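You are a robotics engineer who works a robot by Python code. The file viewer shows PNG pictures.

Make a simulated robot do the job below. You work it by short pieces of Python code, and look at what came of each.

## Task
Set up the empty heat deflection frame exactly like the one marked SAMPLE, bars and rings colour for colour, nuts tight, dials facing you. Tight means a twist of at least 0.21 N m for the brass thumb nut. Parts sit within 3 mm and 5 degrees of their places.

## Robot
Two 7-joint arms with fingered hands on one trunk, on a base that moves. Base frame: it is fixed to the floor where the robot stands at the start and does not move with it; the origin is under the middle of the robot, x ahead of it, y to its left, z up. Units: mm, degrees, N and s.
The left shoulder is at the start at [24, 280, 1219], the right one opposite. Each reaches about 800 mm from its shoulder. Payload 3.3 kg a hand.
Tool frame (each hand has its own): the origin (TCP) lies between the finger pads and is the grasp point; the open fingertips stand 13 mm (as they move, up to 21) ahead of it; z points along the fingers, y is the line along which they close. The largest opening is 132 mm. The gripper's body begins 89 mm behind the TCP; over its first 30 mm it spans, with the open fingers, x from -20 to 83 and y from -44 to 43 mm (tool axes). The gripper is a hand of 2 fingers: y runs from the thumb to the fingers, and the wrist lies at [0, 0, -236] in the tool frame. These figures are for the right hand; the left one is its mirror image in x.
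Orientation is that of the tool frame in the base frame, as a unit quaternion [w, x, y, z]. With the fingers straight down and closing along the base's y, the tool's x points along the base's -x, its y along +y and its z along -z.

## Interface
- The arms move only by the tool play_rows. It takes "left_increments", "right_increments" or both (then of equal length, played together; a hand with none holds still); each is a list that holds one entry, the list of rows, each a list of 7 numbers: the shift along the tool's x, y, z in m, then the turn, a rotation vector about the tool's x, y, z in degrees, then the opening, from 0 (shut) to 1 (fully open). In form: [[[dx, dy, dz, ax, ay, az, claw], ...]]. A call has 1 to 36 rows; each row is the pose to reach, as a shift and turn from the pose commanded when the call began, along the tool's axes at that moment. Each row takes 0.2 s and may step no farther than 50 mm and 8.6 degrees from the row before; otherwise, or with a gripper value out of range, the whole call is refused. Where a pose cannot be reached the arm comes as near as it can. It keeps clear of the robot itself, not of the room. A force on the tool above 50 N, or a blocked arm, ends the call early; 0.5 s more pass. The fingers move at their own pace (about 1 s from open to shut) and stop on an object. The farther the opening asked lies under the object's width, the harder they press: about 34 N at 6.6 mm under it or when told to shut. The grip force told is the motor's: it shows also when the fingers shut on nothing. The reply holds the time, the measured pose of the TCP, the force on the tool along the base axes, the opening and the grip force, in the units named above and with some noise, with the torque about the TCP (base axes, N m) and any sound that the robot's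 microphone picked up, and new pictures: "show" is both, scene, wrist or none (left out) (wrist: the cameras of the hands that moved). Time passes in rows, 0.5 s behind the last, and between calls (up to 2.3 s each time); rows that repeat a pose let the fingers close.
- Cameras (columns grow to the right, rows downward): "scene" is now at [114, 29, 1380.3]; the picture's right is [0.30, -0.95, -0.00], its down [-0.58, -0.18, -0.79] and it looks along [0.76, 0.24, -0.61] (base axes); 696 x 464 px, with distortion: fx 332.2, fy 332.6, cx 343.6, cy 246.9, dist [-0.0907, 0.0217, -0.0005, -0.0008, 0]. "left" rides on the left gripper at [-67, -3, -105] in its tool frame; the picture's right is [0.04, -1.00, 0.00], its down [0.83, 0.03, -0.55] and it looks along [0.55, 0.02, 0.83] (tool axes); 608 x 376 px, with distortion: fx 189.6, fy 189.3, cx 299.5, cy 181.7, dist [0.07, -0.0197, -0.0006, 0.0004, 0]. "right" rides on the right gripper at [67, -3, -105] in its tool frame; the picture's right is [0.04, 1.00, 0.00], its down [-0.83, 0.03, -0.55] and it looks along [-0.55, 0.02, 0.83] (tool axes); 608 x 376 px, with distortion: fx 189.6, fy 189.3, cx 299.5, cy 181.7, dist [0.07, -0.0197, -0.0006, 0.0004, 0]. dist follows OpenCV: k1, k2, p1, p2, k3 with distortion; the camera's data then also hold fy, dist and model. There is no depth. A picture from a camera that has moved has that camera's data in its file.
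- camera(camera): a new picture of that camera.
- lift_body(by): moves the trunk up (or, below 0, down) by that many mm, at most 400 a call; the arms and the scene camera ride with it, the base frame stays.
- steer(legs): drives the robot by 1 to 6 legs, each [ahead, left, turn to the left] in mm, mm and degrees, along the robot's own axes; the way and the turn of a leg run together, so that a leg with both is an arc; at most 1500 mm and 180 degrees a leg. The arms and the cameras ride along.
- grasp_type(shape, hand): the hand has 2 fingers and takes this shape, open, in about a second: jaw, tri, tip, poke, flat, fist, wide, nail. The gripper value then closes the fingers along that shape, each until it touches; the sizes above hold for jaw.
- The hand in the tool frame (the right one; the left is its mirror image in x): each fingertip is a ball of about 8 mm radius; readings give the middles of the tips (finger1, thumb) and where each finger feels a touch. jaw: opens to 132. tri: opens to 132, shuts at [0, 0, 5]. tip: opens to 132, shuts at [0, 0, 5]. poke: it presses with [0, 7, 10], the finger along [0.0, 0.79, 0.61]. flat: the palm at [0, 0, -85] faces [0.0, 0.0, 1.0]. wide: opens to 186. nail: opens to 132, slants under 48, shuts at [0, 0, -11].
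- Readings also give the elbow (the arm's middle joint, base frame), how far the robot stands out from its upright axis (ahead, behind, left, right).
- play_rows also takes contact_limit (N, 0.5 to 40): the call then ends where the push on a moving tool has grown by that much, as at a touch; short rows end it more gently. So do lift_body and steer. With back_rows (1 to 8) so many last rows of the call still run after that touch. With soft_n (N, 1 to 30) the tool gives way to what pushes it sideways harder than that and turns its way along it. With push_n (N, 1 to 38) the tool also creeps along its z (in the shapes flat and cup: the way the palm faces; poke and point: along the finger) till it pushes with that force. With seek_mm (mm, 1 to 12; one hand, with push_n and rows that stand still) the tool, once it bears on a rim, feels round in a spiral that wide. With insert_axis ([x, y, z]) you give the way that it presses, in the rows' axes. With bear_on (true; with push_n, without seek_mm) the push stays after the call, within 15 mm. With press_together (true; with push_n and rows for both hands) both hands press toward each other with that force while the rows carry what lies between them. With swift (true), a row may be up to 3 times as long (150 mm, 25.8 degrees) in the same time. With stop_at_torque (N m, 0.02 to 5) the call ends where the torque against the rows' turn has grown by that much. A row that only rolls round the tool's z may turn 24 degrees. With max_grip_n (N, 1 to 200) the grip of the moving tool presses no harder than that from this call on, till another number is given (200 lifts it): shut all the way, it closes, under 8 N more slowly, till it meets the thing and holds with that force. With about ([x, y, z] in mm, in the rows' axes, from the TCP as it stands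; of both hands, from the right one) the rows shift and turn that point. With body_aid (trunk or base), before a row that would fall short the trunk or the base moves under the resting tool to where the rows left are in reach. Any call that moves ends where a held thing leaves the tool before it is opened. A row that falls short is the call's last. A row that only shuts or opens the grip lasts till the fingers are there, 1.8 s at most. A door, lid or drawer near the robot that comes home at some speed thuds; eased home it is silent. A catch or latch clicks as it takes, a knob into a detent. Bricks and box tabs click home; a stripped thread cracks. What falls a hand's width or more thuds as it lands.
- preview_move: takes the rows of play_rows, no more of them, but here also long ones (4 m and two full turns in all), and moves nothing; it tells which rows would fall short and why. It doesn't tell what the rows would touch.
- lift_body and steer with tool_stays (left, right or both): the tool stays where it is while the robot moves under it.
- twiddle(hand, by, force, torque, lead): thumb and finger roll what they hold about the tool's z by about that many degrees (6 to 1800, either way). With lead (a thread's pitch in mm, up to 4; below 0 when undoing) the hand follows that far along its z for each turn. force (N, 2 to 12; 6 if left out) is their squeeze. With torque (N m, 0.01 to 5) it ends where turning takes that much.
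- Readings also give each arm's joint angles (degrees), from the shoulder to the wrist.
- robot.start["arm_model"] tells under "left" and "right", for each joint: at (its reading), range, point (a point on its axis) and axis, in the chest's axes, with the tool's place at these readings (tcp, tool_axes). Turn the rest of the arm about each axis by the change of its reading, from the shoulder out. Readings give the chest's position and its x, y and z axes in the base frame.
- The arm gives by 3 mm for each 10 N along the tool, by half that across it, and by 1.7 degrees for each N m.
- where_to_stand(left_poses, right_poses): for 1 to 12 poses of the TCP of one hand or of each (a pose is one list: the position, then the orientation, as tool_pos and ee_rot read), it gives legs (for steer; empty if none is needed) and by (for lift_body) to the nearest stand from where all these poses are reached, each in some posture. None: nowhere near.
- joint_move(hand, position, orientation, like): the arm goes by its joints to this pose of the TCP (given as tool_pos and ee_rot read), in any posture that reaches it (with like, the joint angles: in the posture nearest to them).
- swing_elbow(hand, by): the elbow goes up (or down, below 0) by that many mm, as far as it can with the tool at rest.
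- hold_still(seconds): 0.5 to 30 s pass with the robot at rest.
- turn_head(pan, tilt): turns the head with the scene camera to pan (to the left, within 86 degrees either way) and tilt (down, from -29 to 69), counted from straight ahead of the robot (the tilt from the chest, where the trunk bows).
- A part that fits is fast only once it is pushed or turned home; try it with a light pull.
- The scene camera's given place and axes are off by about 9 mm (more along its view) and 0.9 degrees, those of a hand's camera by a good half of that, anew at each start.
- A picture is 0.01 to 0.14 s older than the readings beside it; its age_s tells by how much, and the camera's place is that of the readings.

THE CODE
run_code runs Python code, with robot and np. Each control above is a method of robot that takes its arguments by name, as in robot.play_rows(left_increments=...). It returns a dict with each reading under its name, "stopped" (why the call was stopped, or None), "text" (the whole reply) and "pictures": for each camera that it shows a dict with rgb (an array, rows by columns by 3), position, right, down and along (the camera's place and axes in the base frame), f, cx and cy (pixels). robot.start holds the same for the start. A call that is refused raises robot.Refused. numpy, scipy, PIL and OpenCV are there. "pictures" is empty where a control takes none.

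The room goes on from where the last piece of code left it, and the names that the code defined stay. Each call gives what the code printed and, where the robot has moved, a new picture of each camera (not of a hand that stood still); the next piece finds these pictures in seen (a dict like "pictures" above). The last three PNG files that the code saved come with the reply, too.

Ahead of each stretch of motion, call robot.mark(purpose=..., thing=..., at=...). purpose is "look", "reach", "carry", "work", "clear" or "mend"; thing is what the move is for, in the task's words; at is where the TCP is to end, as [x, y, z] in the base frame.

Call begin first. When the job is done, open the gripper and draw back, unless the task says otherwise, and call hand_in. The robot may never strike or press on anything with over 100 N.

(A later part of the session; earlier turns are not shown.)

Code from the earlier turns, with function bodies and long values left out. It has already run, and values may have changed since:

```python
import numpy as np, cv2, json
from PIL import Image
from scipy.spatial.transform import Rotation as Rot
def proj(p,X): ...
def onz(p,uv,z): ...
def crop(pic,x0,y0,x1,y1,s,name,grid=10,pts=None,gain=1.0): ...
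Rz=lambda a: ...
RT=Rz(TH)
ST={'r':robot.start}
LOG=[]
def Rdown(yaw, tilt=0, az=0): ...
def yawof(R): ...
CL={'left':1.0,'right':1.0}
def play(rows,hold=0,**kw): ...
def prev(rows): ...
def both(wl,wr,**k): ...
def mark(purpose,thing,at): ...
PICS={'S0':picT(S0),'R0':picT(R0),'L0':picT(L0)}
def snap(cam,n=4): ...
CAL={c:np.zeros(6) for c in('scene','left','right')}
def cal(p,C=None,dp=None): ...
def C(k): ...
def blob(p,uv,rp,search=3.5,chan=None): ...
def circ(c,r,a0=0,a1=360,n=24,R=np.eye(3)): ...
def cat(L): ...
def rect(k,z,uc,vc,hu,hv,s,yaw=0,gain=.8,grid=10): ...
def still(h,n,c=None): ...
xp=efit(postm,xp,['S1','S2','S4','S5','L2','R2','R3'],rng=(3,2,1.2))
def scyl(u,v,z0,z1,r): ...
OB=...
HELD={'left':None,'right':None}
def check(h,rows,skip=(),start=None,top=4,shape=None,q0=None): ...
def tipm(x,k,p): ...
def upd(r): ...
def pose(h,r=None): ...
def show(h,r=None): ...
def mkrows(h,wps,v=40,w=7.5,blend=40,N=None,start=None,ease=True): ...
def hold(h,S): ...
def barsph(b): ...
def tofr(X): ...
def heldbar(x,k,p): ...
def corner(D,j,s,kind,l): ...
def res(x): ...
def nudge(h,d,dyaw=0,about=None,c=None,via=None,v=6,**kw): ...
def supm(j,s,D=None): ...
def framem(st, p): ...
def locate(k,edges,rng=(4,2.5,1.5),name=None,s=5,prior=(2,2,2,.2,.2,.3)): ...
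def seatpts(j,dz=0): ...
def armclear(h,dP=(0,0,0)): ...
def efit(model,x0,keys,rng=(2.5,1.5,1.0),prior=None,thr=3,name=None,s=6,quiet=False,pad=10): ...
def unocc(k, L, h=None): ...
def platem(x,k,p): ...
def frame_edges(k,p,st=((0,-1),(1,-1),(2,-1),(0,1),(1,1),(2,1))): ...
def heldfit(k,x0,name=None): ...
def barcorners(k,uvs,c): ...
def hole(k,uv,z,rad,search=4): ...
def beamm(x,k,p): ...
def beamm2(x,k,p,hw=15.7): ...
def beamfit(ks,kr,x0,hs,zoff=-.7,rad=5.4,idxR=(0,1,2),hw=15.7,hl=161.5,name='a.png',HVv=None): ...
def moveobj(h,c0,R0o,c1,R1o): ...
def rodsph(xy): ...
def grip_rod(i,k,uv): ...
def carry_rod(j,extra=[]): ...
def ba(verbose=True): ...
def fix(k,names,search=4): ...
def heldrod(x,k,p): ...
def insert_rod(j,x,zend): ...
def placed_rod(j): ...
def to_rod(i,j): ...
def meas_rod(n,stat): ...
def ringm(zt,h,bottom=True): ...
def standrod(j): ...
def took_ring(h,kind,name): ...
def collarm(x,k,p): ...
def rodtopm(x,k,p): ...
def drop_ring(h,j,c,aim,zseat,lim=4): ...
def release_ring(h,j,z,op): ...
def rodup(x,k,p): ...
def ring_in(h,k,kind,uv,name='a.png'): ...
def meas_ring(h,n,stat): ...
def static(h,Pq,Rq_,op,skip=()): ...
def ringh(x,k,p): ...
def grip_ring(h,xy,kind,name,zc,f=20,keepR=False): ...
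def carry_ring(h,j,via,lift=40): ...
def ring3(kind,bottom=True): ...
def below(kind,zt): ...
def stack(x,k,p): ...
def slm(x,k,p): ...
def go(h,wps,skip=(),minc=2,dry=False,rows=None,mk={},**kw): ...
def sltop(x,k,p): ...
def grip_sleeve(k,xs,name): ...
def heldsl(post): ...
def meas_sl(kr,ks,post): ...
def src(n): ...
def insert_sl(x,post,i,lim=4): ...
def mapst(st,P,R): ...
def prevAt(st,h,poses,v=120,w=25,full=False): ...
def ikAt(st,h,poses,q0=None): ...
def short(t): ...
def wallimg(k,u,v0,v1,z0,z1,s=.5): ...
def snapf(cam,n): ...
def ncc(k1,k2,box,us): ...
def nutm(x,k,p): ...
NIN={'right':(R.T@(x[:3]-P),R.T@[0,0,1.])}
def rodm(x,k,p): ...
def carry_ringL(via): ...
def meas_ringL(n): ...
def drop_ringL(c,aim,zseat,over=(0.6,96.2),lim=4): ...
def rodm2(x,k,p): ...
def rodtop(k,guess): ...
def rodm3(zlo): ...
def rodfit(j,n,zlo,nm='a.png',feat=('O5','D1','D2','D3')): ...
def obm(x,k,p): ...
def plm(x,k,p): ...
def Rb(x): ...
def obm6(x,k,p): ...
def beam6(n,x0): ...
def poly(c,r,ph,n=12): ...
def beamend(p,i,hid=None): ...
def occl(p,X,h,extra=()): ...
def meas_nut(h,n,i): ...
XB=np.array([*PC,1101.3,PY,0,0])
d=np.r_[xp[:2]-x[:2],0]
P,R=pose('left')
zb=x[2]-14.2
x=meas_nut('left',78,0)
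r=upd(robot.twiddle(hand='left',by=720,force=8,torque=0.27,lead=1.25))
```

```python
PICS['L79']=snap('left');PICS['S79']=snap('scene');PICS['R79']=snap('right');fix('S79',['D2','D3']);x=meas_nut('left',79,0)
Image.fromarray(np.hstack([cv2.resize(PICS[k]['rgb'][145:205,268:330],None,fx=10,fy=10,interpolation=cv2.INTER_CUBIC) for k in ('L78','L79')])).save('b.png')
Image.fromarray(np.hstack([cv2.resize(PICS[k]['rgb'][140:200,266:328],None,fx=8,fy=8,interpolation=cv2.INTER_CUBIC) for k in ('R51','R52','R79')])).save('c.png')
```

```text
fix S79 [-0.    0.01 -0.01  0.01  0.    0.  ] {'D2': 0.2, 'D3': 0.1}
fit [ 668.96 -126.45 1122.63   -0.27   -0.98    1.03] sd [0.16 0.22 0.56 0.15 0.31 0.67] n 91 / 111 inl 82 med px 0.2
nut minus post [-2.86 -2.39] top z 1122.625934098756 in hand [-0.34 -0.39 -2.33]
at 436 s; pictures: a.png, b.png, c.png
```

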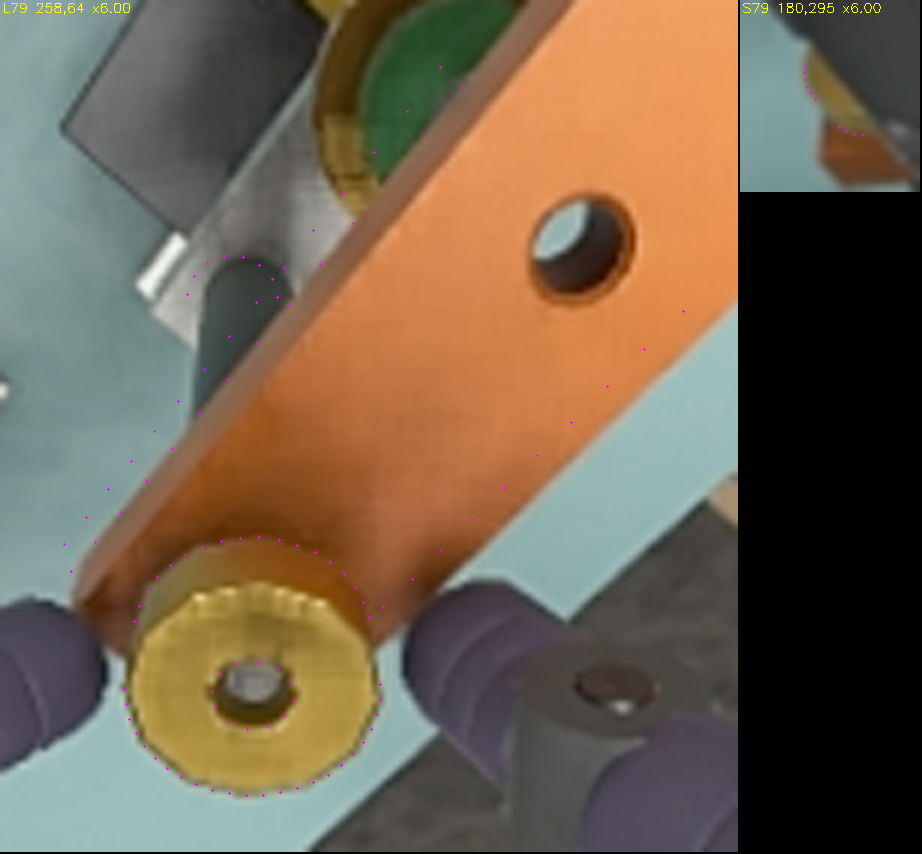

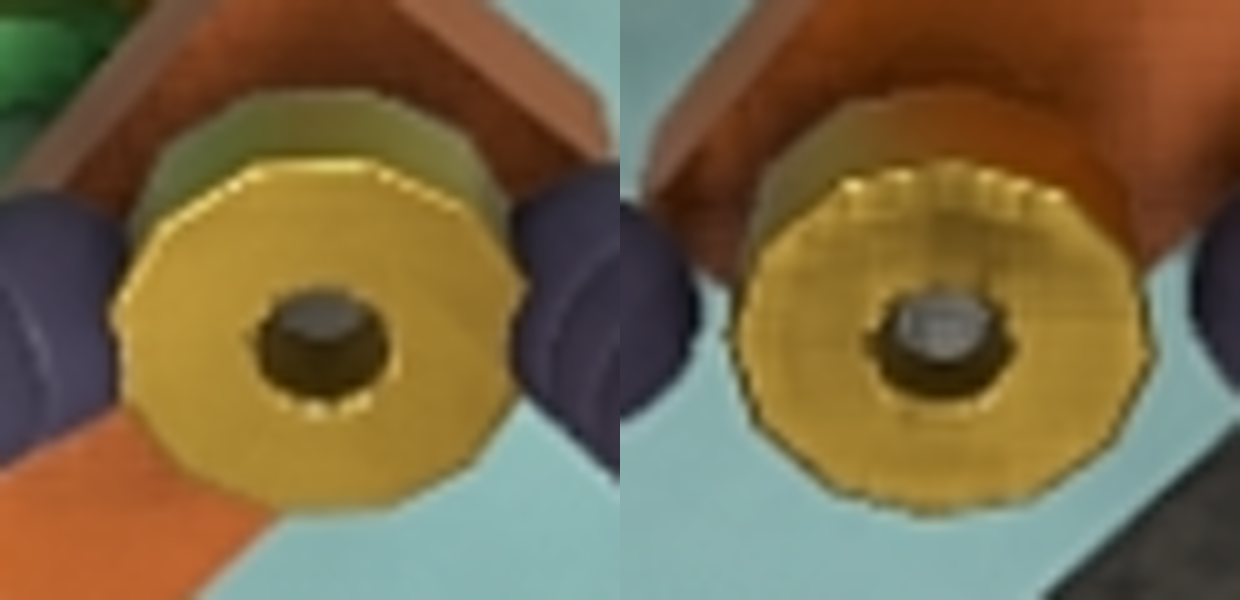

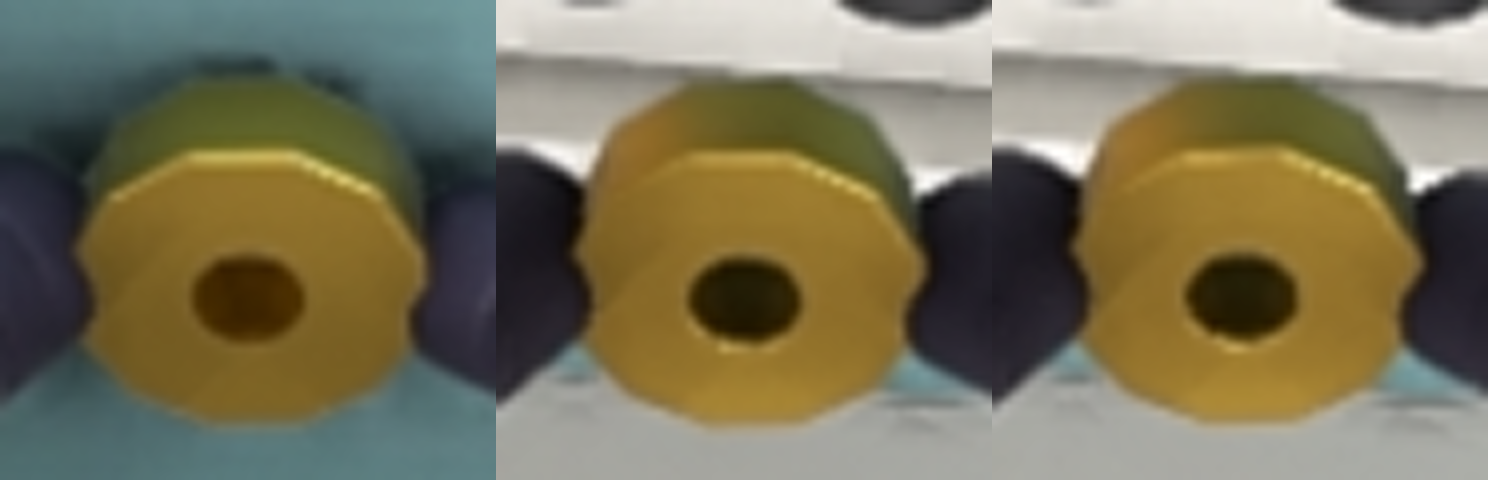

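```python
r=upd(robot.twiddle(hand='left',by=1080,force=8,torque=0.27,lead=1.25));print('\n'.join(l for l in r['text'].split('\n') if not l.startswith('right')));show('left');CL['left']=r['left_opening']/132
PICS['L80']=snap('left');PICS['S80']=snap('scene');fix('S80',['D2','D3']);crop(PICS['L80'],240,120,360,230,9,'a.png')
```

```text
time: 525.0
left_tool_pos: [611.7, 309.0, 1114.8]
left_ee_rot: [0.027, -0.235, 0.972, 0.011]
left_contact_force: [0.0, -0.9, 1.4]
left_mean force: [-0.99, -2.06, 0.21]
left_torque: [-0.03, 0.01, 0.01]
left_opening: 53.0
left_finger_force: 0.0
left_shape: tip
left_fingertips: [[-0.3, 33.6, 4.9], [-0.1, -34.1, 4.5]]
left_touch: [-, [5.0, -38.4, 13.9]]
left_joint angles: [105.7, 17.3, -94.3, 116.2, -84.0, 10.0, -92.2]
left_elbow: [458.4, 444.3, 1433.6]
trunk travel left (down, up): [-645.0, 116.0]
robot x, y, heading: [436.4, -6.7, 38.4]
stands out: [416.0, 282.0, 393.0, 572.0]
chest position: [441.2, -1.6, 1360.1]
chest axes: [[0.7839, 0.6208, -0.0055], [-0.6208, 0.7839, 0.0012], [0.0051, 0.0025, 1.0]]
head pan, tilt: [-8.1, 51.9]
fingers rolled: 554.0
strokes: 10
left P [ 672.34 -137.1  1117.98] (read [-0.5  1.7 -3.2] ) yaw -11.06 zax [ 3.19 -0.11] F [-0.56 -0.71  1.4 ] open 53.0 grip 0.0 q [106, 17, -94, 116, -84, 10, -92] stop None
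fix S80 [ 0.    0.02 -0.01  0.01  0.    0.01] {'D2': 0.2, 'D3': 0.1}
at 525 s; pictures: scene, left, a.png
```

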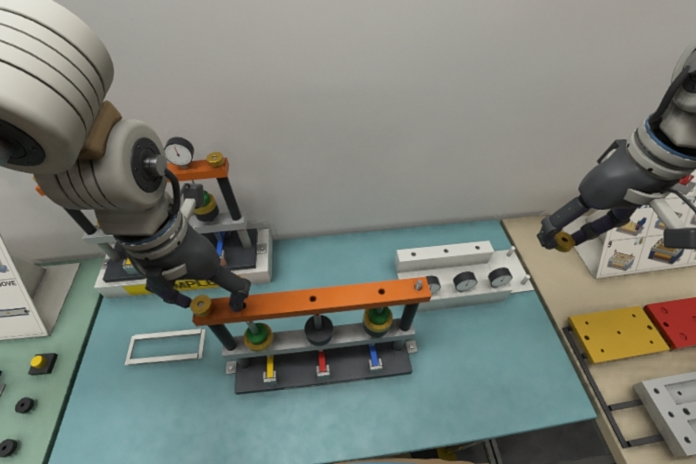

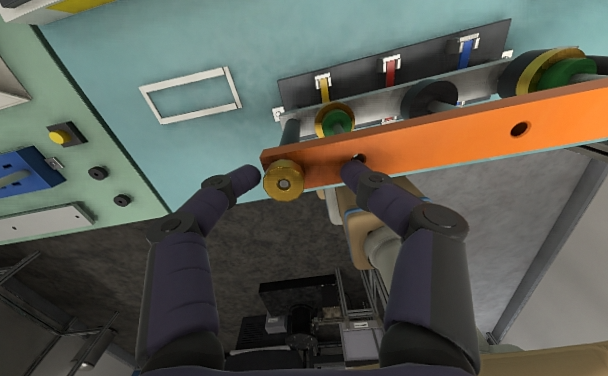

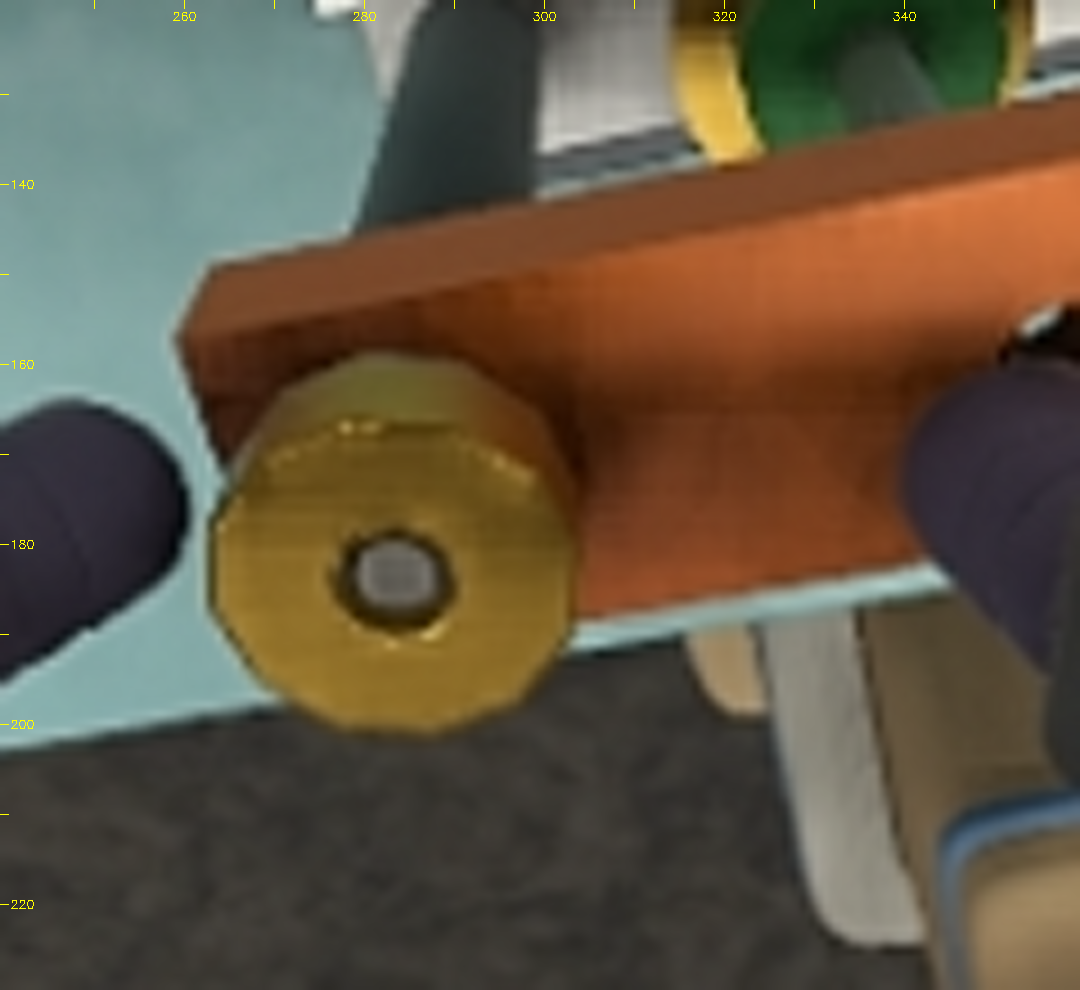

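```python
print({k:v for k,v in r.items() if k not in ('pictures','text') and not k.startswith('right')})
print(r['text'][-400:])
crop(PICS['S80'],170,260,450,400,5,'a.png');crop(PICS['L80'],240,0,608,240,4,'b.png')
```

```text
{'stopped': None, 'time': 525.0, 'left_tool_pos': [611.7, 309.0, 1114.8], 'left_ee_rot': [0.027, -0.235, 0.972, 0.011], 'left_contact_force': [0.0, -0.9, 1.4], 'left_mean force': [-0.99, -2.06, 0.21], 'left_torque': [-0.03, 0.01, 0.01], 'left_opening': 53.0, 'left_finger_force': 0.0, 'left_shape': 'tip', 'left_fingertips': [[-0.3, 33.6, 4.9], [-0.1, -34.1, 4.5]], 'left_touch': [None, [5.0, -38.4, 13.9]], 'left_joint angles': [105.7, 17.3, -94.3, 116.2, -84.0, 10.0, -92.2], 'left_elbow': [458.4, 444.3, 1433.6], 'trunk travel left (down, up)': [-645.0, 116.0], 'robot x, y, heading': [436.4, -6.7, 38.4], 'stands out': [416.0, 282.0, 393.0, 572.0], 'chest position': [441.2, -1.6, 1360.1], 'chest axes': [[0.7839, 0.6208, -0.0055], [-0.6208, 0.7839, 0.0012], [0.0051, 0.0025, 1.0]], 'head pan, tilt': [-8.1, 51.9], 'fingers rolled': 554.0, 'strokes': 10}
8.8, 53.7, -121.5, 132.5, -76.6, 18.4, 74.4]
right_elbow: [869.7, -296.7, 1496.3]
trunk travel left (down, up): [-645.0, 116.0]
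robot x, y, heading: [436.4, -6.7, 38.4]
stands out: [416.0, 282.0, 393.0, 572.0]
chest position: [441.2, -1.6, 1360.1]
chest axes: [[0.7839, 0.6208, -0.0055], [-0.6208, 0.7839, 0.0012], [0.0051, 0.0025, 1.0]]
head pan, tilt: [-8.1, 51.9]
fingers rolled: 554.0
strokes: 10
at 525 s; pictures: a.png, b.png
```

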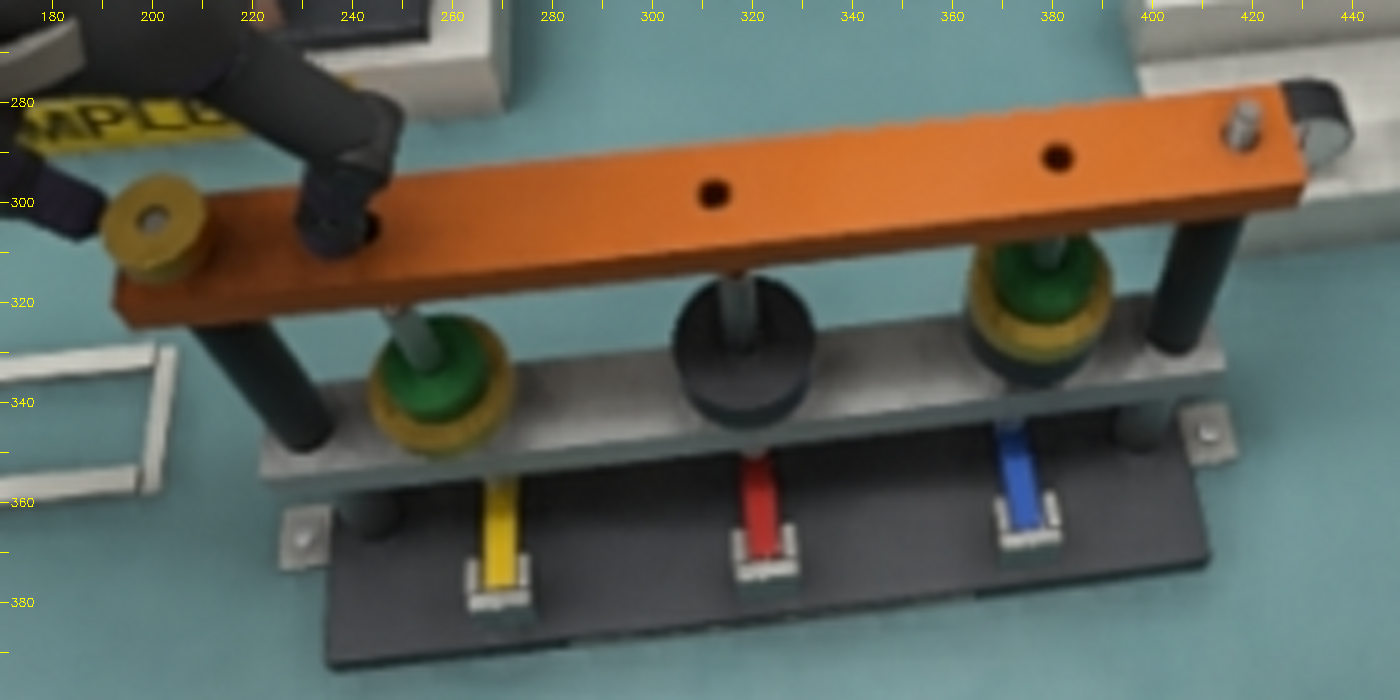

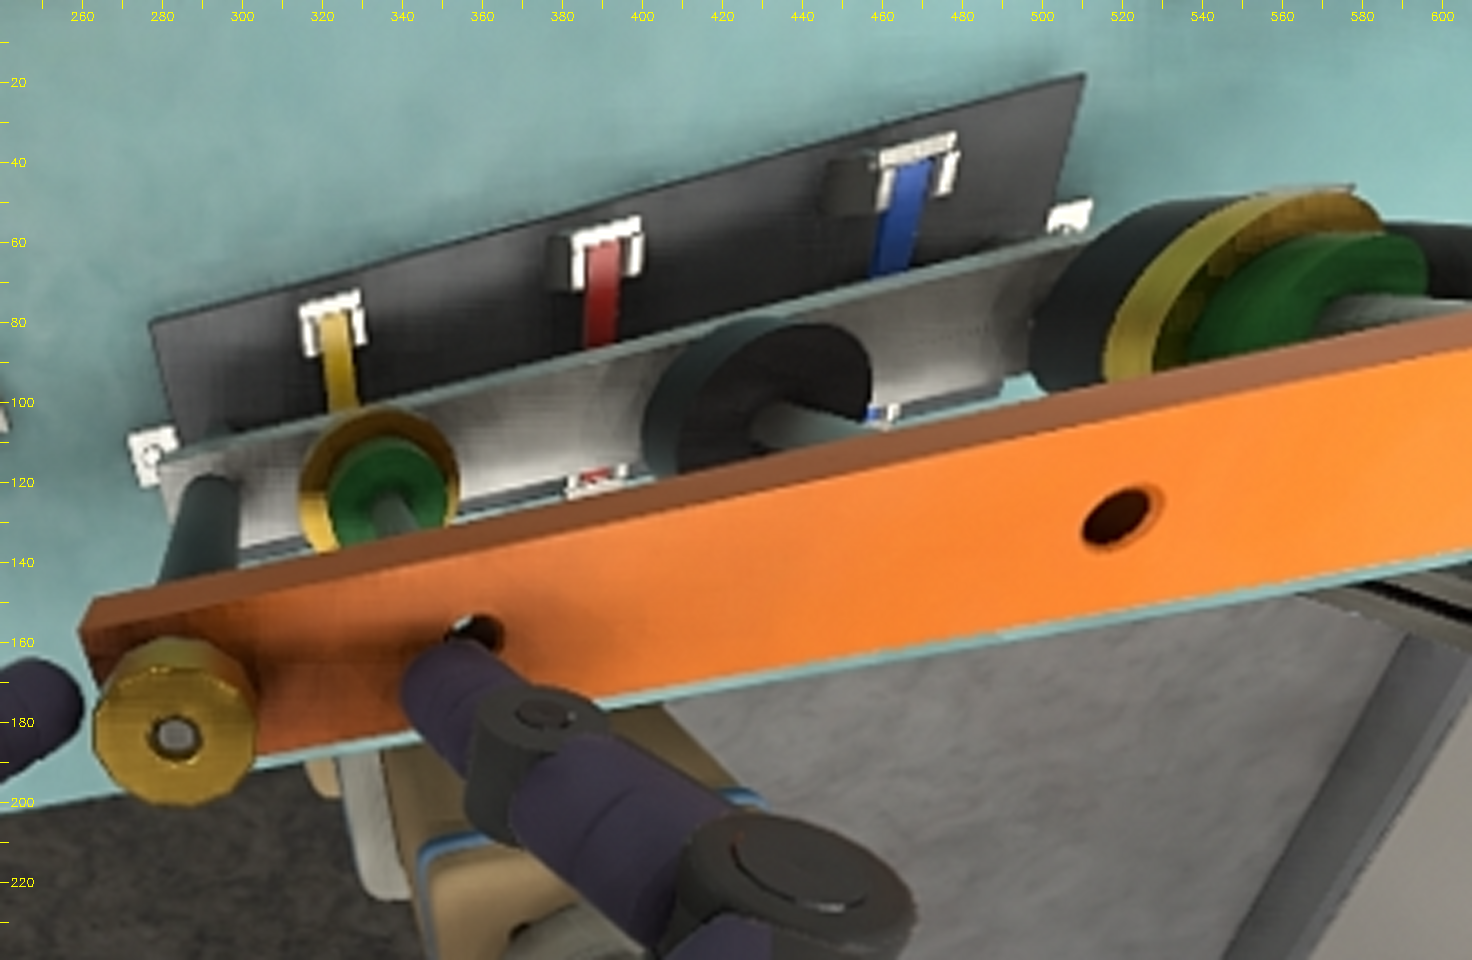

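```python
def fit_on(h,k,i,ph0=None,name='a.png'):
    p0=C(k);post=xp[2*i:2*i+2];P,R=pose(h);masks={};s=1 if i==0 else -1;hole=XB[:3]+Rb(XB)@[0,s*95.3,0]
    def m(x,k,p):
        c=np.r_[x[4:6]+post,x[0]];az=np.degrees(np.arctan2(*(p['position']-c)[1::-1]))
        N=cat([circ(c,13.7,az+85,az+275,24),circ(c-[0,0,10.2],13.7,az-75,az+75,18),circ(c,4.4,n=12)]);B=cat(beamend(p,i)+[circ(hole,5.2,n=10)])
        X,T=np.r_[N[0],B[0]]-x[1:4],np.r_[N[1],B[1]]
        if k not in masks:
            masks[k]=~occl(p,X,h);masks[k][len(N[0]):]&=~occl(p,X[len(N[0]):],h,[[*(c-[0,0,5]),14.5]])
        return [(X[masks[k]],T[masks[k]])]
    c=np.r_[post,ZN];uv=blob(p0,proj(p0,c),4,9,chan=[0,0,-1]);off=c-onz(p0,uv,ZN) if uv is not None else np.zeros(3);print('init',off)
    x=efit(m,[ZN,*off,0,0],[k],rng=(3,2,1.2),prior=[2,2,2,2,.5,.5],name=name,s=6);return x
ZN=1115.5;x=fit_on('left','L80',0)
im=rect(cal(PICS['L80'],CAL,np.r_[x[1:4],0,0,0]),x[0],*xp[:2],20,20,14);Image.fromarray(im).save('b.png')
crop(PICS['L76'],465,305,515,350,14,'c.png')
```

```text
init [2.65 1.39 0.  ]
fit [1116.66    1.83    2.65   -1.86    0.37    0.87] sd [0.52 0.17 0.15 0.39 0.26 0.19] n 98 / 98 inl 93 med px 0.19
at 525 s; pictures: a.png, b.png, c.png
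```

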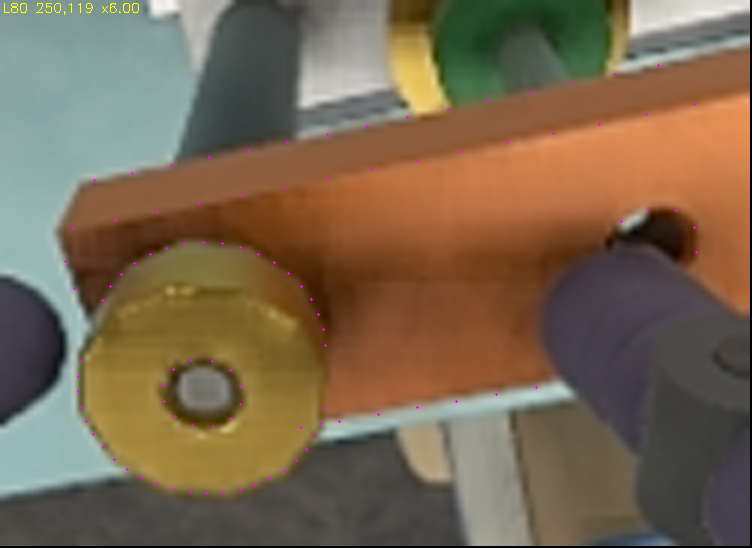

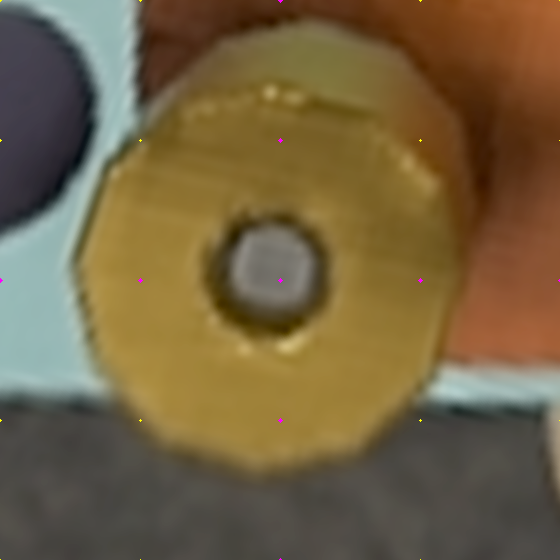

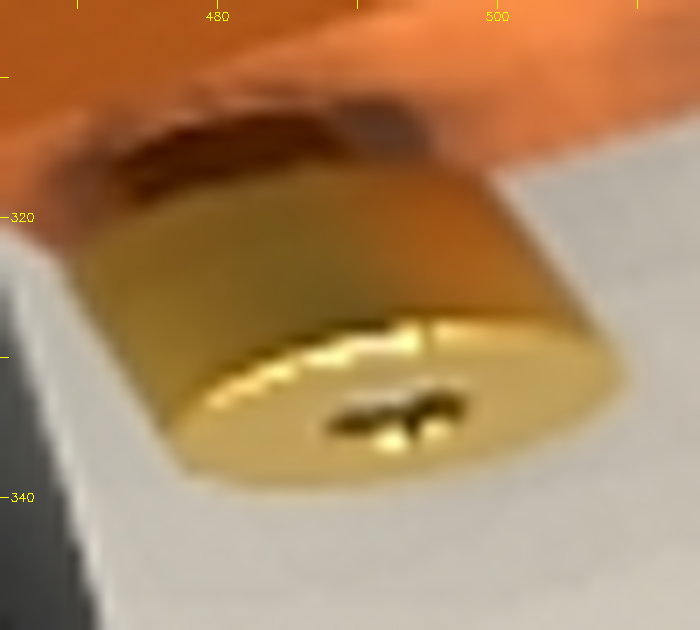

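```python
def rollrows(h,P1,R1,ang,c1,n0=3,rate=22,dz=0):
    P0,R0=pose(h);rows=[list(r_) for r_ in mkrows(h,[(P1,R1,c1)],v=6,w=3,blend=1)] if P1 is not None else []
    if P1 is None:P1,R1=P0,R0
    N=int(np.ceil(abs(ang)/rate));prof=np.minimum(1,np.minimum(np.arange(N+1)+1,N+1-np.arange(N+1))/2.) if rate>10 else np.ones(N);a=np.cumsum(prof)/prof.sum()*ang
    for t in a:
        Rk=R1@Rz(t);rows.append([*((P1+[0,0,dz*t/ang]-P0)@R0/1000),*np.degrees(Rot.from_matrix(R0.T@Rk).as_rotvec()),c1])
    return np.array(rows)
P,R=pose('left');off=x[1:4];y0=yawof(R)[0]
P1=np.r_[xp[:2],1119.5]-off;rows=rollrows('left',P1,Rdown(y0),-(132.5-y0),44/132);print(rows.round(3))
go('left',None,rows=rows,skip=['post0'],dry=True,minc=-3)
```

```text
[[   0.      0.     -0.      0.09    0.56    0.      0.39]
 [   0.      0.01   -0.      0.27    1.69    0.      0.36]
 [   0.      0.01   -0.      0.43    2.71    0.      0.34]
 [   0.      0.01   -0.      0.5     3.16    0.      0.33]
 [   0.      0.01   -0.      0.22    3.19  -10.25    0.33]
 [   0.      0.01   -0.     -0.36    3.21  -30.75    0.33]
 [   0.      0.01   -0.     -0.94    3.17  -51.26    0.33]
 [   0.      0.01   -0.     -1.54    3.05  -71.76    0.33]
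 [   0.      0.01   -0.     -2.15    2.85  -92.26    0.33]
 [   0.      0.01   -0.     -2.78    2.56 -112.76    0.33]
 [   0.      0.01   -0.     -3.42    2.17 -133.26    0.33]
 [   0.      0.01   -0.     -3.75    1.93 -143.51    0.33]]
clear: held/orange 1@1, hand/orange 4@1, held/SL0 18@1, hand/SL0 23@1 | rows 12 ik 0.2 q [106, 19, -95, 113, -84, 14, 46]
at 525 s; pictures: scene
```

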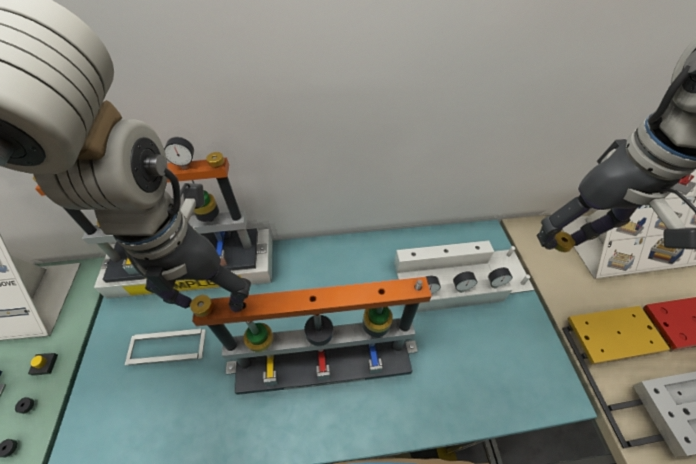

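```python
HELD['left']=None;print(robot.preview_move(left_increments=[[[0]*6+[CL['left']]]])['text'])
mark('mend','brass thumb nut',np.r_[xp[:2],1117.5])
P,R=pose('left')
r=go('left',[(P+[0,2,3],R,50/132),(P1+[0,0,1],Rdown(y0),44/132)],mk=dict(v=5,w=2,blend=2),skip=['post0'],minc=-3,contact_limit=6)
r=upd(robot.swing_elbow(hand='left',by=60));show('left');print(RT.T@r['left_elbow'])
```

```text
every row is in reach
left fingertips at the last pose, as now bent (base frame): [[597.0, 340.0, 1110.0], [629.0, 278.0, 1110.0]]
clear: hand/orange 4@1, hand/SL0 24@1, hand/R0 46@1, hand/K0_999 92@1 | rows 4 ik 0.2 q [107, 19, -95, 113, -84, 15, -97]
left P [ 670.68 -125.69 1119.81] (read [-0.2  0.3  0.2] ) yaw -10.98 zax [ 0.01 -0.14] F [ 0.82  0.88 -0.3 ] open 43.4 grip 0.1 q [111, 19, -101, 115, -78, 16, -95] stop None
   off [ 0.69  1.02 -2.55] touch None elbow [ 628.   77. 1459.]
left P [ 668.17 -125.31 1121.09] (read [ 1.  -0.4 -3.5] ) yaw -11.05 zax [-0.04 -0.05] F [-0.45 -0.41 -0.5 ] open 43.4 grip 0.1 q [126, 13, -122, 117, -55, 21, -90] stop None
[ 605.45   53.68 1520.5 ]
at 527 s; pictures: scene, left
```

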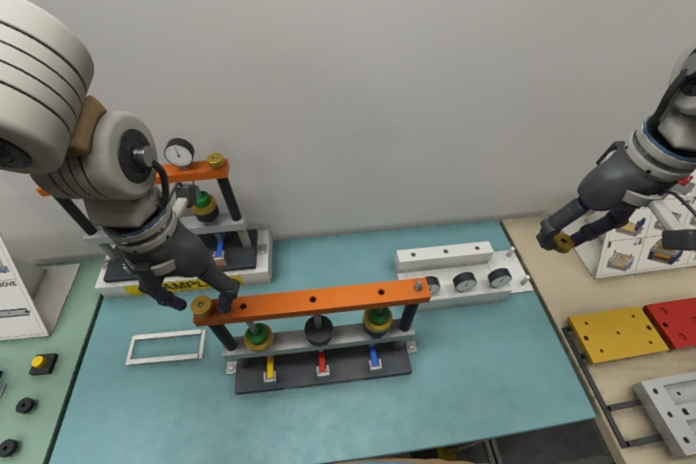

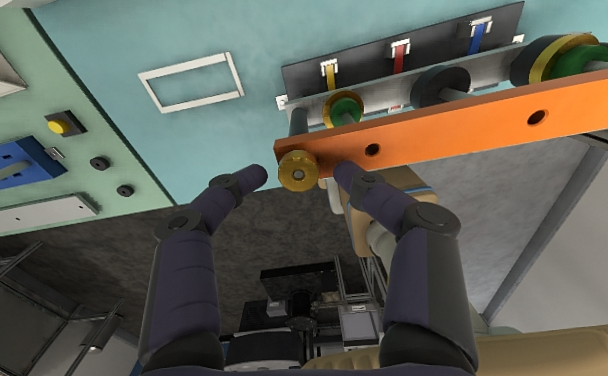

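```python
def nut_rel(h,n,i,name='a.png'):
    k=h[0].upper()+str(n);PICS[k]=snap(h);x=fit_on(h,k,i,name=name);P,R=pose(h);c=np.r_[xp[2*i:2*i+2]+x[4:6],x[0]]-x[1:4];print('nut top minus TCP (T axes)',c-P,'tool',R.T@(c-P),'over beam',x[0]-XB[2]);return c,x
ZN=1116;c,x=nut_rel('left',81,0)
P,R=pose('left');y0=yawof(R)[0];rows=rollrows('left',None,None,-(132.5-y0),44/132)
r=go('left',None,rows=rows,skip=['post0'],hold=1)
c,x=nut_rel('left',82,0,'b.png')
```

```text
init [3.54 0.51 0.  ]
fit [1116.46    3.26    1.46   -1.48    0.25    0.78] sd [0.67 0.27 0.2  0.63 0.31 0.23] n 99 / 99 inl 91 med px 0.21
nut top minus TCP (T axes) [ 0.63  0.56 -3.15] tool [-0.52  0.67  3.15] over beam 15.160606370377536
clear: hand/orange 7@3, hand/SL0 28@7, hand/R0 51@2, hand/K0_999 95@2 | rows 8 ik 0.2 q [118, 17, -111, 115, -68, 19, 50]
left P [ 671.87 -124.09 1121.51] (read [-1.2 -0.9 -1.6] ) yaw 132.49 zax [ 0.15 -0.04] F [ 0.53  0.35 -0.3 ] open 43.4 grip 0.0 q [118, 17, -111, 116, -67, 18, 50] stop None
   off [3.7  1.22 0.42] touch None elbow [ 616.   66. 1489.]
init [-1.91 -0.23  0.  ]
fit [1116.55   -1.21    0.31   -1.08    0.53    0.83] sd [0.52 0.14 0.16 0.38 0.21 0.23] n 104 / 107 inl 100 med px 0.21
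nut top minus TCP (T axes) [ 1.69  0.54 -3.89] tool [ 0.74 -1.61  3.89] over beam 15.249597165711293
at 529 s; pictures: scene, left, a.png, b.png
```

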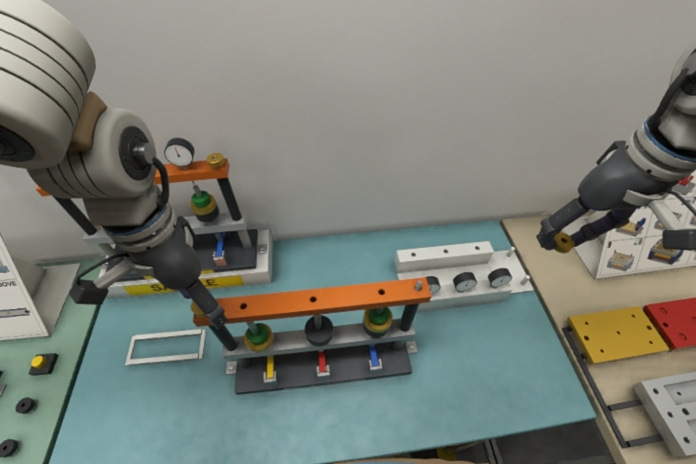

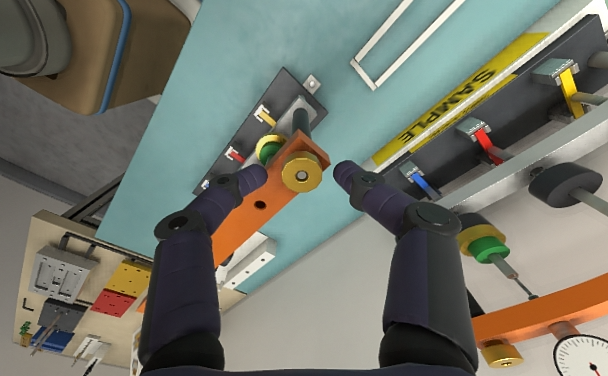

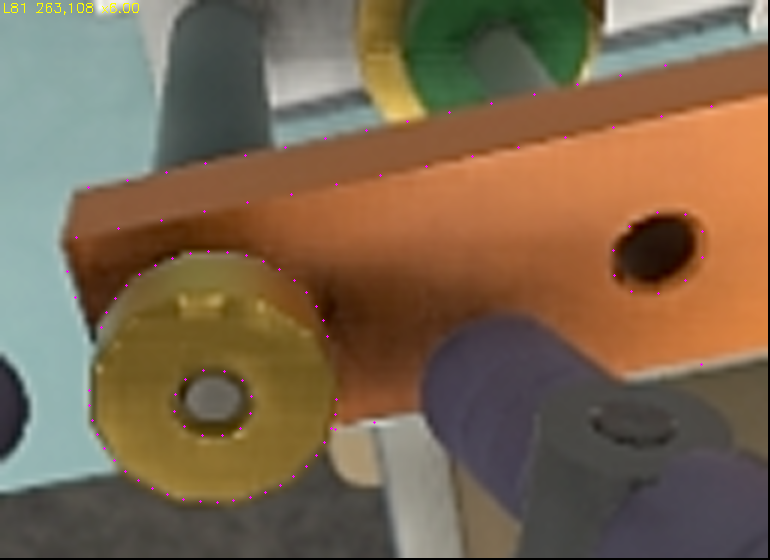

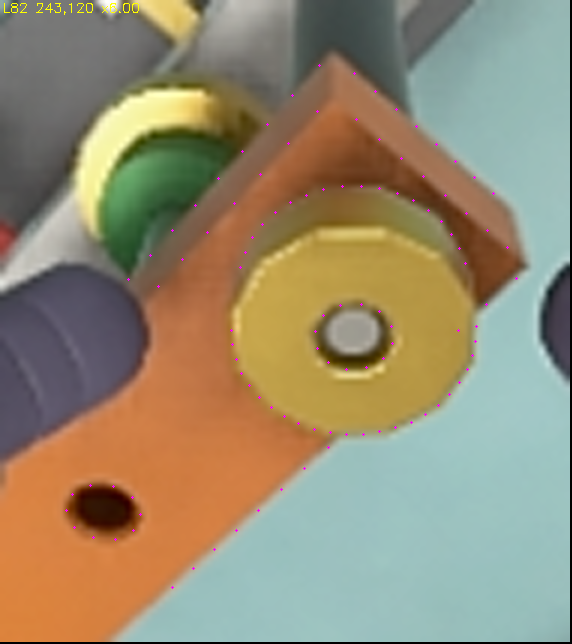

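```python
mark('work','brass thumb nut',np.r_[xp[:2],1117.5])
P,R=pose('left');rows=mkrows('left',[(P+[1.3,.5,-2.7],R,33/132)],v=3);rows=np.r_[rows,rows[-1:],rows[-1:]];rows[-2:,6]=0
r=play({'left':rows},max_grip_n=18);print(r['left_touch'],r['left_torque'])
rows=np.array([[0,0,1.25*a/360/1000,0,0,a,0] for a in np.arange(1,35)*6.])
r=play({'left':rows},stop_at_torque=0.27);print(r['left_touch'],r['left_torque'],r.get('sound'));print(r['text'].split('\n')[-2:])
```

```text
left P [ 672.83 -123.66 1116.94] (read [-2.1 -0.1 -1. ] ) yaw 132.27 zax [ 0.01 -0.08] F [-1.46 -0.89 -0.9 ] open 25.0 grip 18.0 q [118, 17, -112, 116, -67, 18, 50] stop None
[[0.6, 13.0, 4.4], [-0.5, -12.9, 3.8]] [-0.02, -0.02, -0.06]
left P [ 670.34 -124.46 1116.84] (read [ 0.5  0.9 -1.3] ) yaw -71.75 zax [-0.02 -0.03] F [-0.8   2.54  0.4 ] open 24.3 grip 17.7 q [129, 11, -128, 117, -48, 22, -150] stop None
[[-0.3, 13.3, 4.8], [0.6, -12.6, 3.8]] [0.04, -0.02, 0.08] None
['chest axes: [[0.7839, 0.6209, -0.0053], [-0.6209, 0.7839, 0.0006], [0.0045, 0.0028, 1.0]]', 'head pan, tilt: [-8.1, 51.9]']
at 538 s; pictures: scene, left
```

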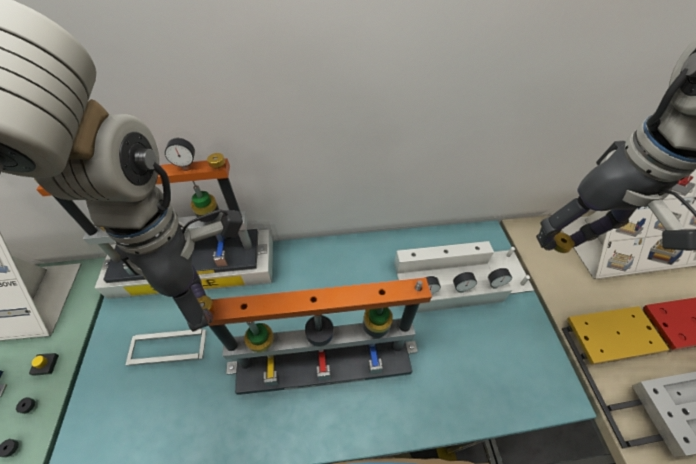

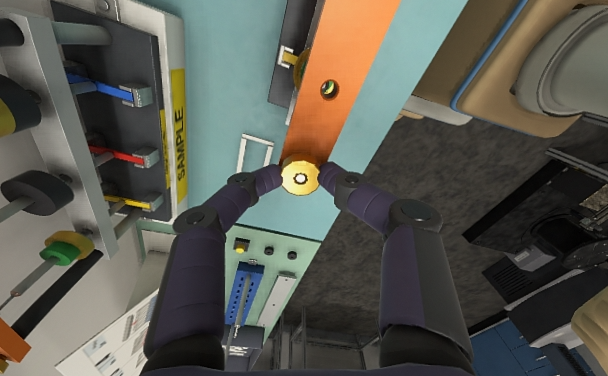

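```python
def rewind(h,ang,op=38):
    rows=[[0]*6+[op/132]]+[list(r_) for r_ in rollrows(h,None,None,-ang,op/132)];rows+=[rows[-1][:6]+[0]]*2
    r=play({h:np.array(rows)});print(r.get(h+'_touch'),r[h+'_torque']);return r
def stroke(h,ang,tq,step=6.,lead=0):
    n=int(round(ang/step));rows=np.array([[0,0,lead*a/360/1000,0,0,a if a<=180 else a-360,0] for a in np.arange(1,n+1)*step]);y0=yawof(pose(h)[1])[0]
    r=play({h:rows},stop_at_torque=tq);print('turned',(y0-yawof(pose(h)[1])[0])%360,r.get(h+'_touch'),'torque',r[h+'_torque']);print([l for l in r['text'].split('\n') if not l.startswith(('left','right','chest','trunk','robot','stands','head'))]);return r
PICS['L83']=snap('left')
r=rewind('left',210);tz0=r['left_torque'][2]
r=stroke('left',210,0.27+max(0,-tz0))
```

```text
left P [ 671.33 -124.73 1117.29] (read [-0.4  0.9 -1.7] ) yaw 138.55 zax [ 0.08 -0.2 ] F [1.45 0.39 0.4 ] open 21.6 grip 8.2 q [117, 17, -111, 116, -67, 18, 56] stop None
[[-0.9, 12.7, 4.5], [0.9, -13.9, 4.8]] [0.01, -0.03, 0.04]
left P [ 671.8  -126.13 1116.36] (read [-1.   2.2 -1. ] ) yaw 31.68 zax [-0.12  0.04] F [ 1.91 -0.48 -0.5 ] open 21.0 grip 17.9 q [123, 14, -119, 117, -58, 20, -49] stop stopped in row 19 (left hand): the torque grew by the amount asked; the commanded pose is now the measured one
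turned 106.86717846564918 [[-1.1, 14.3, 4.6], [1.6, -13.4, 3.9]] torque [-0.02, -0.03, 0.21]
['time: 549.1', 'stopped in row 19 (left hand): the torque grew by the amount asked; the commanded pose is now the measured one']
at 549 s; pictures: scene, left
```

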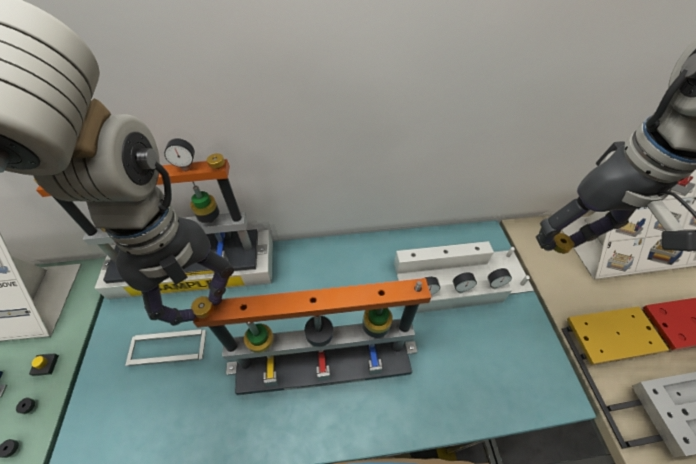

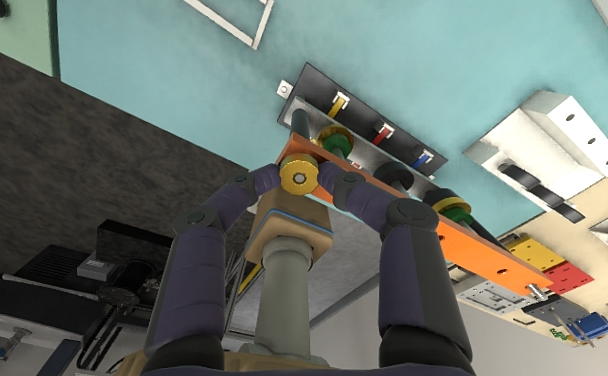

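```python
def tq(h,n=4):
    o=[]
    for i in range(n):r=upd(robot.hold_still(seconds=.5));o.append(r[h+'_torque'][2])
    print('torque z',o,np.mean(o).round(3));return np.mean(o)
print([ (l['time'],l['left_torque'][2]) for l in LOG if l.get('left_finger_force',1)<.5][-12:])
t=tq('left',3)
```

```text
[(352.0, 0.04), (359.6, -0.01), (363.3, -0.04), (365.3, -0.01), (380.4, 0.01), (385.0, 0.01), (386.1, 0.01), (435.6, 0.01), (525.0, 0.01), (526.3, 0.01), (527.2, 0.0), (529.3, 0.03)]
torque z [0.22, 0.24, 0.24] 0.233
at 551 s; pictures: scene
```

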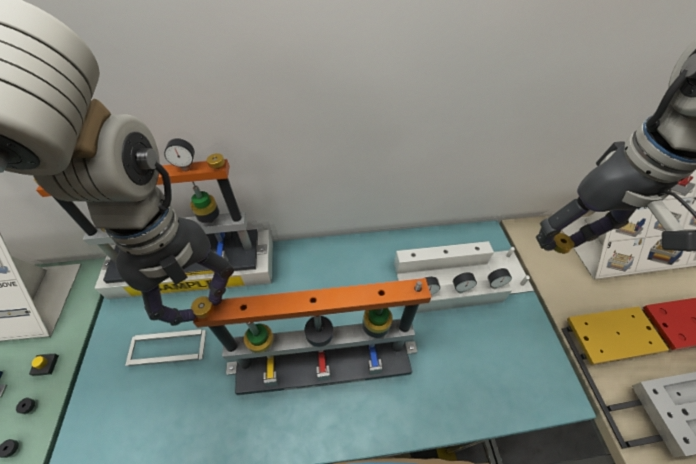

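```python
r=stroke('left',27,0.13,step=3.)
```

```text
left P [ 670.05 -125.19 1117.46] (read [ 0.9  1.6 -1.8] ) yaw 23.14 zax [-0.04  0.11] F [-2.34 -0.07  0.5 ] open 20.4 grip 17.8 q [123, 14, -120, 116, -58, 20, -57] stop stopped in row 4 (left hand): the torque grew by the amount asked; the commanded pose is now the measured one
turned 8.527109066620785 [[-1.7, 14.2, 4.8], [1.5, -13.6, 5.6]] torque [-0.02, -0.06, 0.32]
['time: 552.1', 'stopped in row 4 (left hand): the torque grew by the amount asked; the commanded pose is now the measured one']
at 552 s; pictures: scene, left
```

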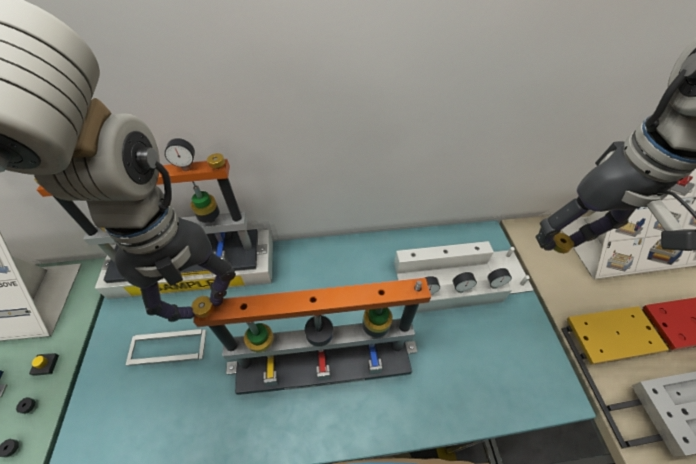

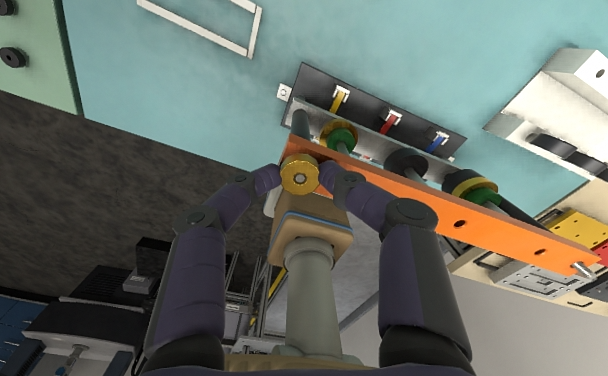

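```python
mark('clear','brass thumb nut',[670,40,1190])
r=play(still('left',2,44/132));OB['NUT0']=scyl(*xp[:2],1101,1116,14)
P,R=pose('left');wl=[(P+[0,0,35],R,50/132,15),(np.array([670,-60,1185.]),Rdown(55),80/132,30),(np.array([670,40,1190.]),Rdown(89),110/132,30)]
Pr,Rr=pose('right');Rn=Rdown(0,8,0);Ph=np.r_[xp[2:4],1115.5+10+14.2]-Rn@NIN['right'][0];print(Rn@NIN['right'][1])
wr=[(Ph+[0,-50,28],Rn,0,30),(Ph,Rn,0,12)]
rows=both(wl,wr,blend=20);c1=check('left',rows['left']);c2=check('right',rows['right']);pv=prev(rows)
assert min(c1,c2)>1 and 'every row is in reach' in pv['text']
mark('carry','brass thumb nut',Ph-[0,0,20])
r=play(rows,hold=1)
PICS['R84']=snap('right');PICS['S84']=snap('scene');PICS['L84']=snap('left');fix('S84',['D2','D3'])
x=meas_nut('right',84,1)
```

```text
left P [ 673.01 -125.81 1118.08] (read [-1.3  1.1 -2. ] ) yaw 22.58 zax [-0.04  0.05] F [-0.1  0.2 -0.9] open 43.1 grip 0.0 q [123, 14, -120, 116, -58, 20, -58] stop None
[ 0. -0.  1.]
clear: hand/orange 6@1, hand/NUT0 6@1, hand/post0 15@1, hand/SL0 28@1 | rows 13 ik 0.2 q [138, 43, -125, 120, -74, 29, -21]
clear: held/post1 11@13, hand/post1 16@13, held/orange 25@13, hand/orange 26@13 | rows 13 ik 0.2 q [124, 16, -111, 125, -65, 13, 107]
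preview: every row is in reach
left fingertips at the last pose, as now bent (base frame): [[476.0, 428.0, 1183.0], [525.0, 465.0, 1183.0]]
right fingertips at the last pose, as now bent (base frame): [[768.0, 97.0, 1135.0], [791.0, 67.0, 1136.0]]
left P [ 668.91   41.76 1188.96] (read [ 0.2  0.9 -0.7] ) yaw 88.7 zax [ 0.42 -0.19] F [0.13 1.3  0.2 ] open 109.3 grip 0.0 q [138, 44, -124, 122, -74, 28, -20] stop None
right P [ 664.83 -416.46 1139.8 ] (read [-1.3 -1.7 -0.2] ) yaw 0.18 zax [ 8.06 -0.04] F [ 0.38 -0.17 -0.3 ] open 21.6 grip 12.3 q [124, 16, -110, 127, -65, 12, 109] stop None
fix S84 [ 0.04  0.03  0.01  0.01 -0.02  0.01] {'D2': 1.0, 'D3': 0.1}
fit [ 663.48 -416.94 1140.1    -1.32   -0.5    -0.31] sd [0.36 0.19 0.63 0.31 0.17 0.61] n 135 / 137 inl 128 med px 0.2
nut minus post [-2.21  1.29] top z 1140.0984979175644 in hand [-0.05  0.02 -0.6 ]
at 557 s; pictures: scene, right, left, a.png
```

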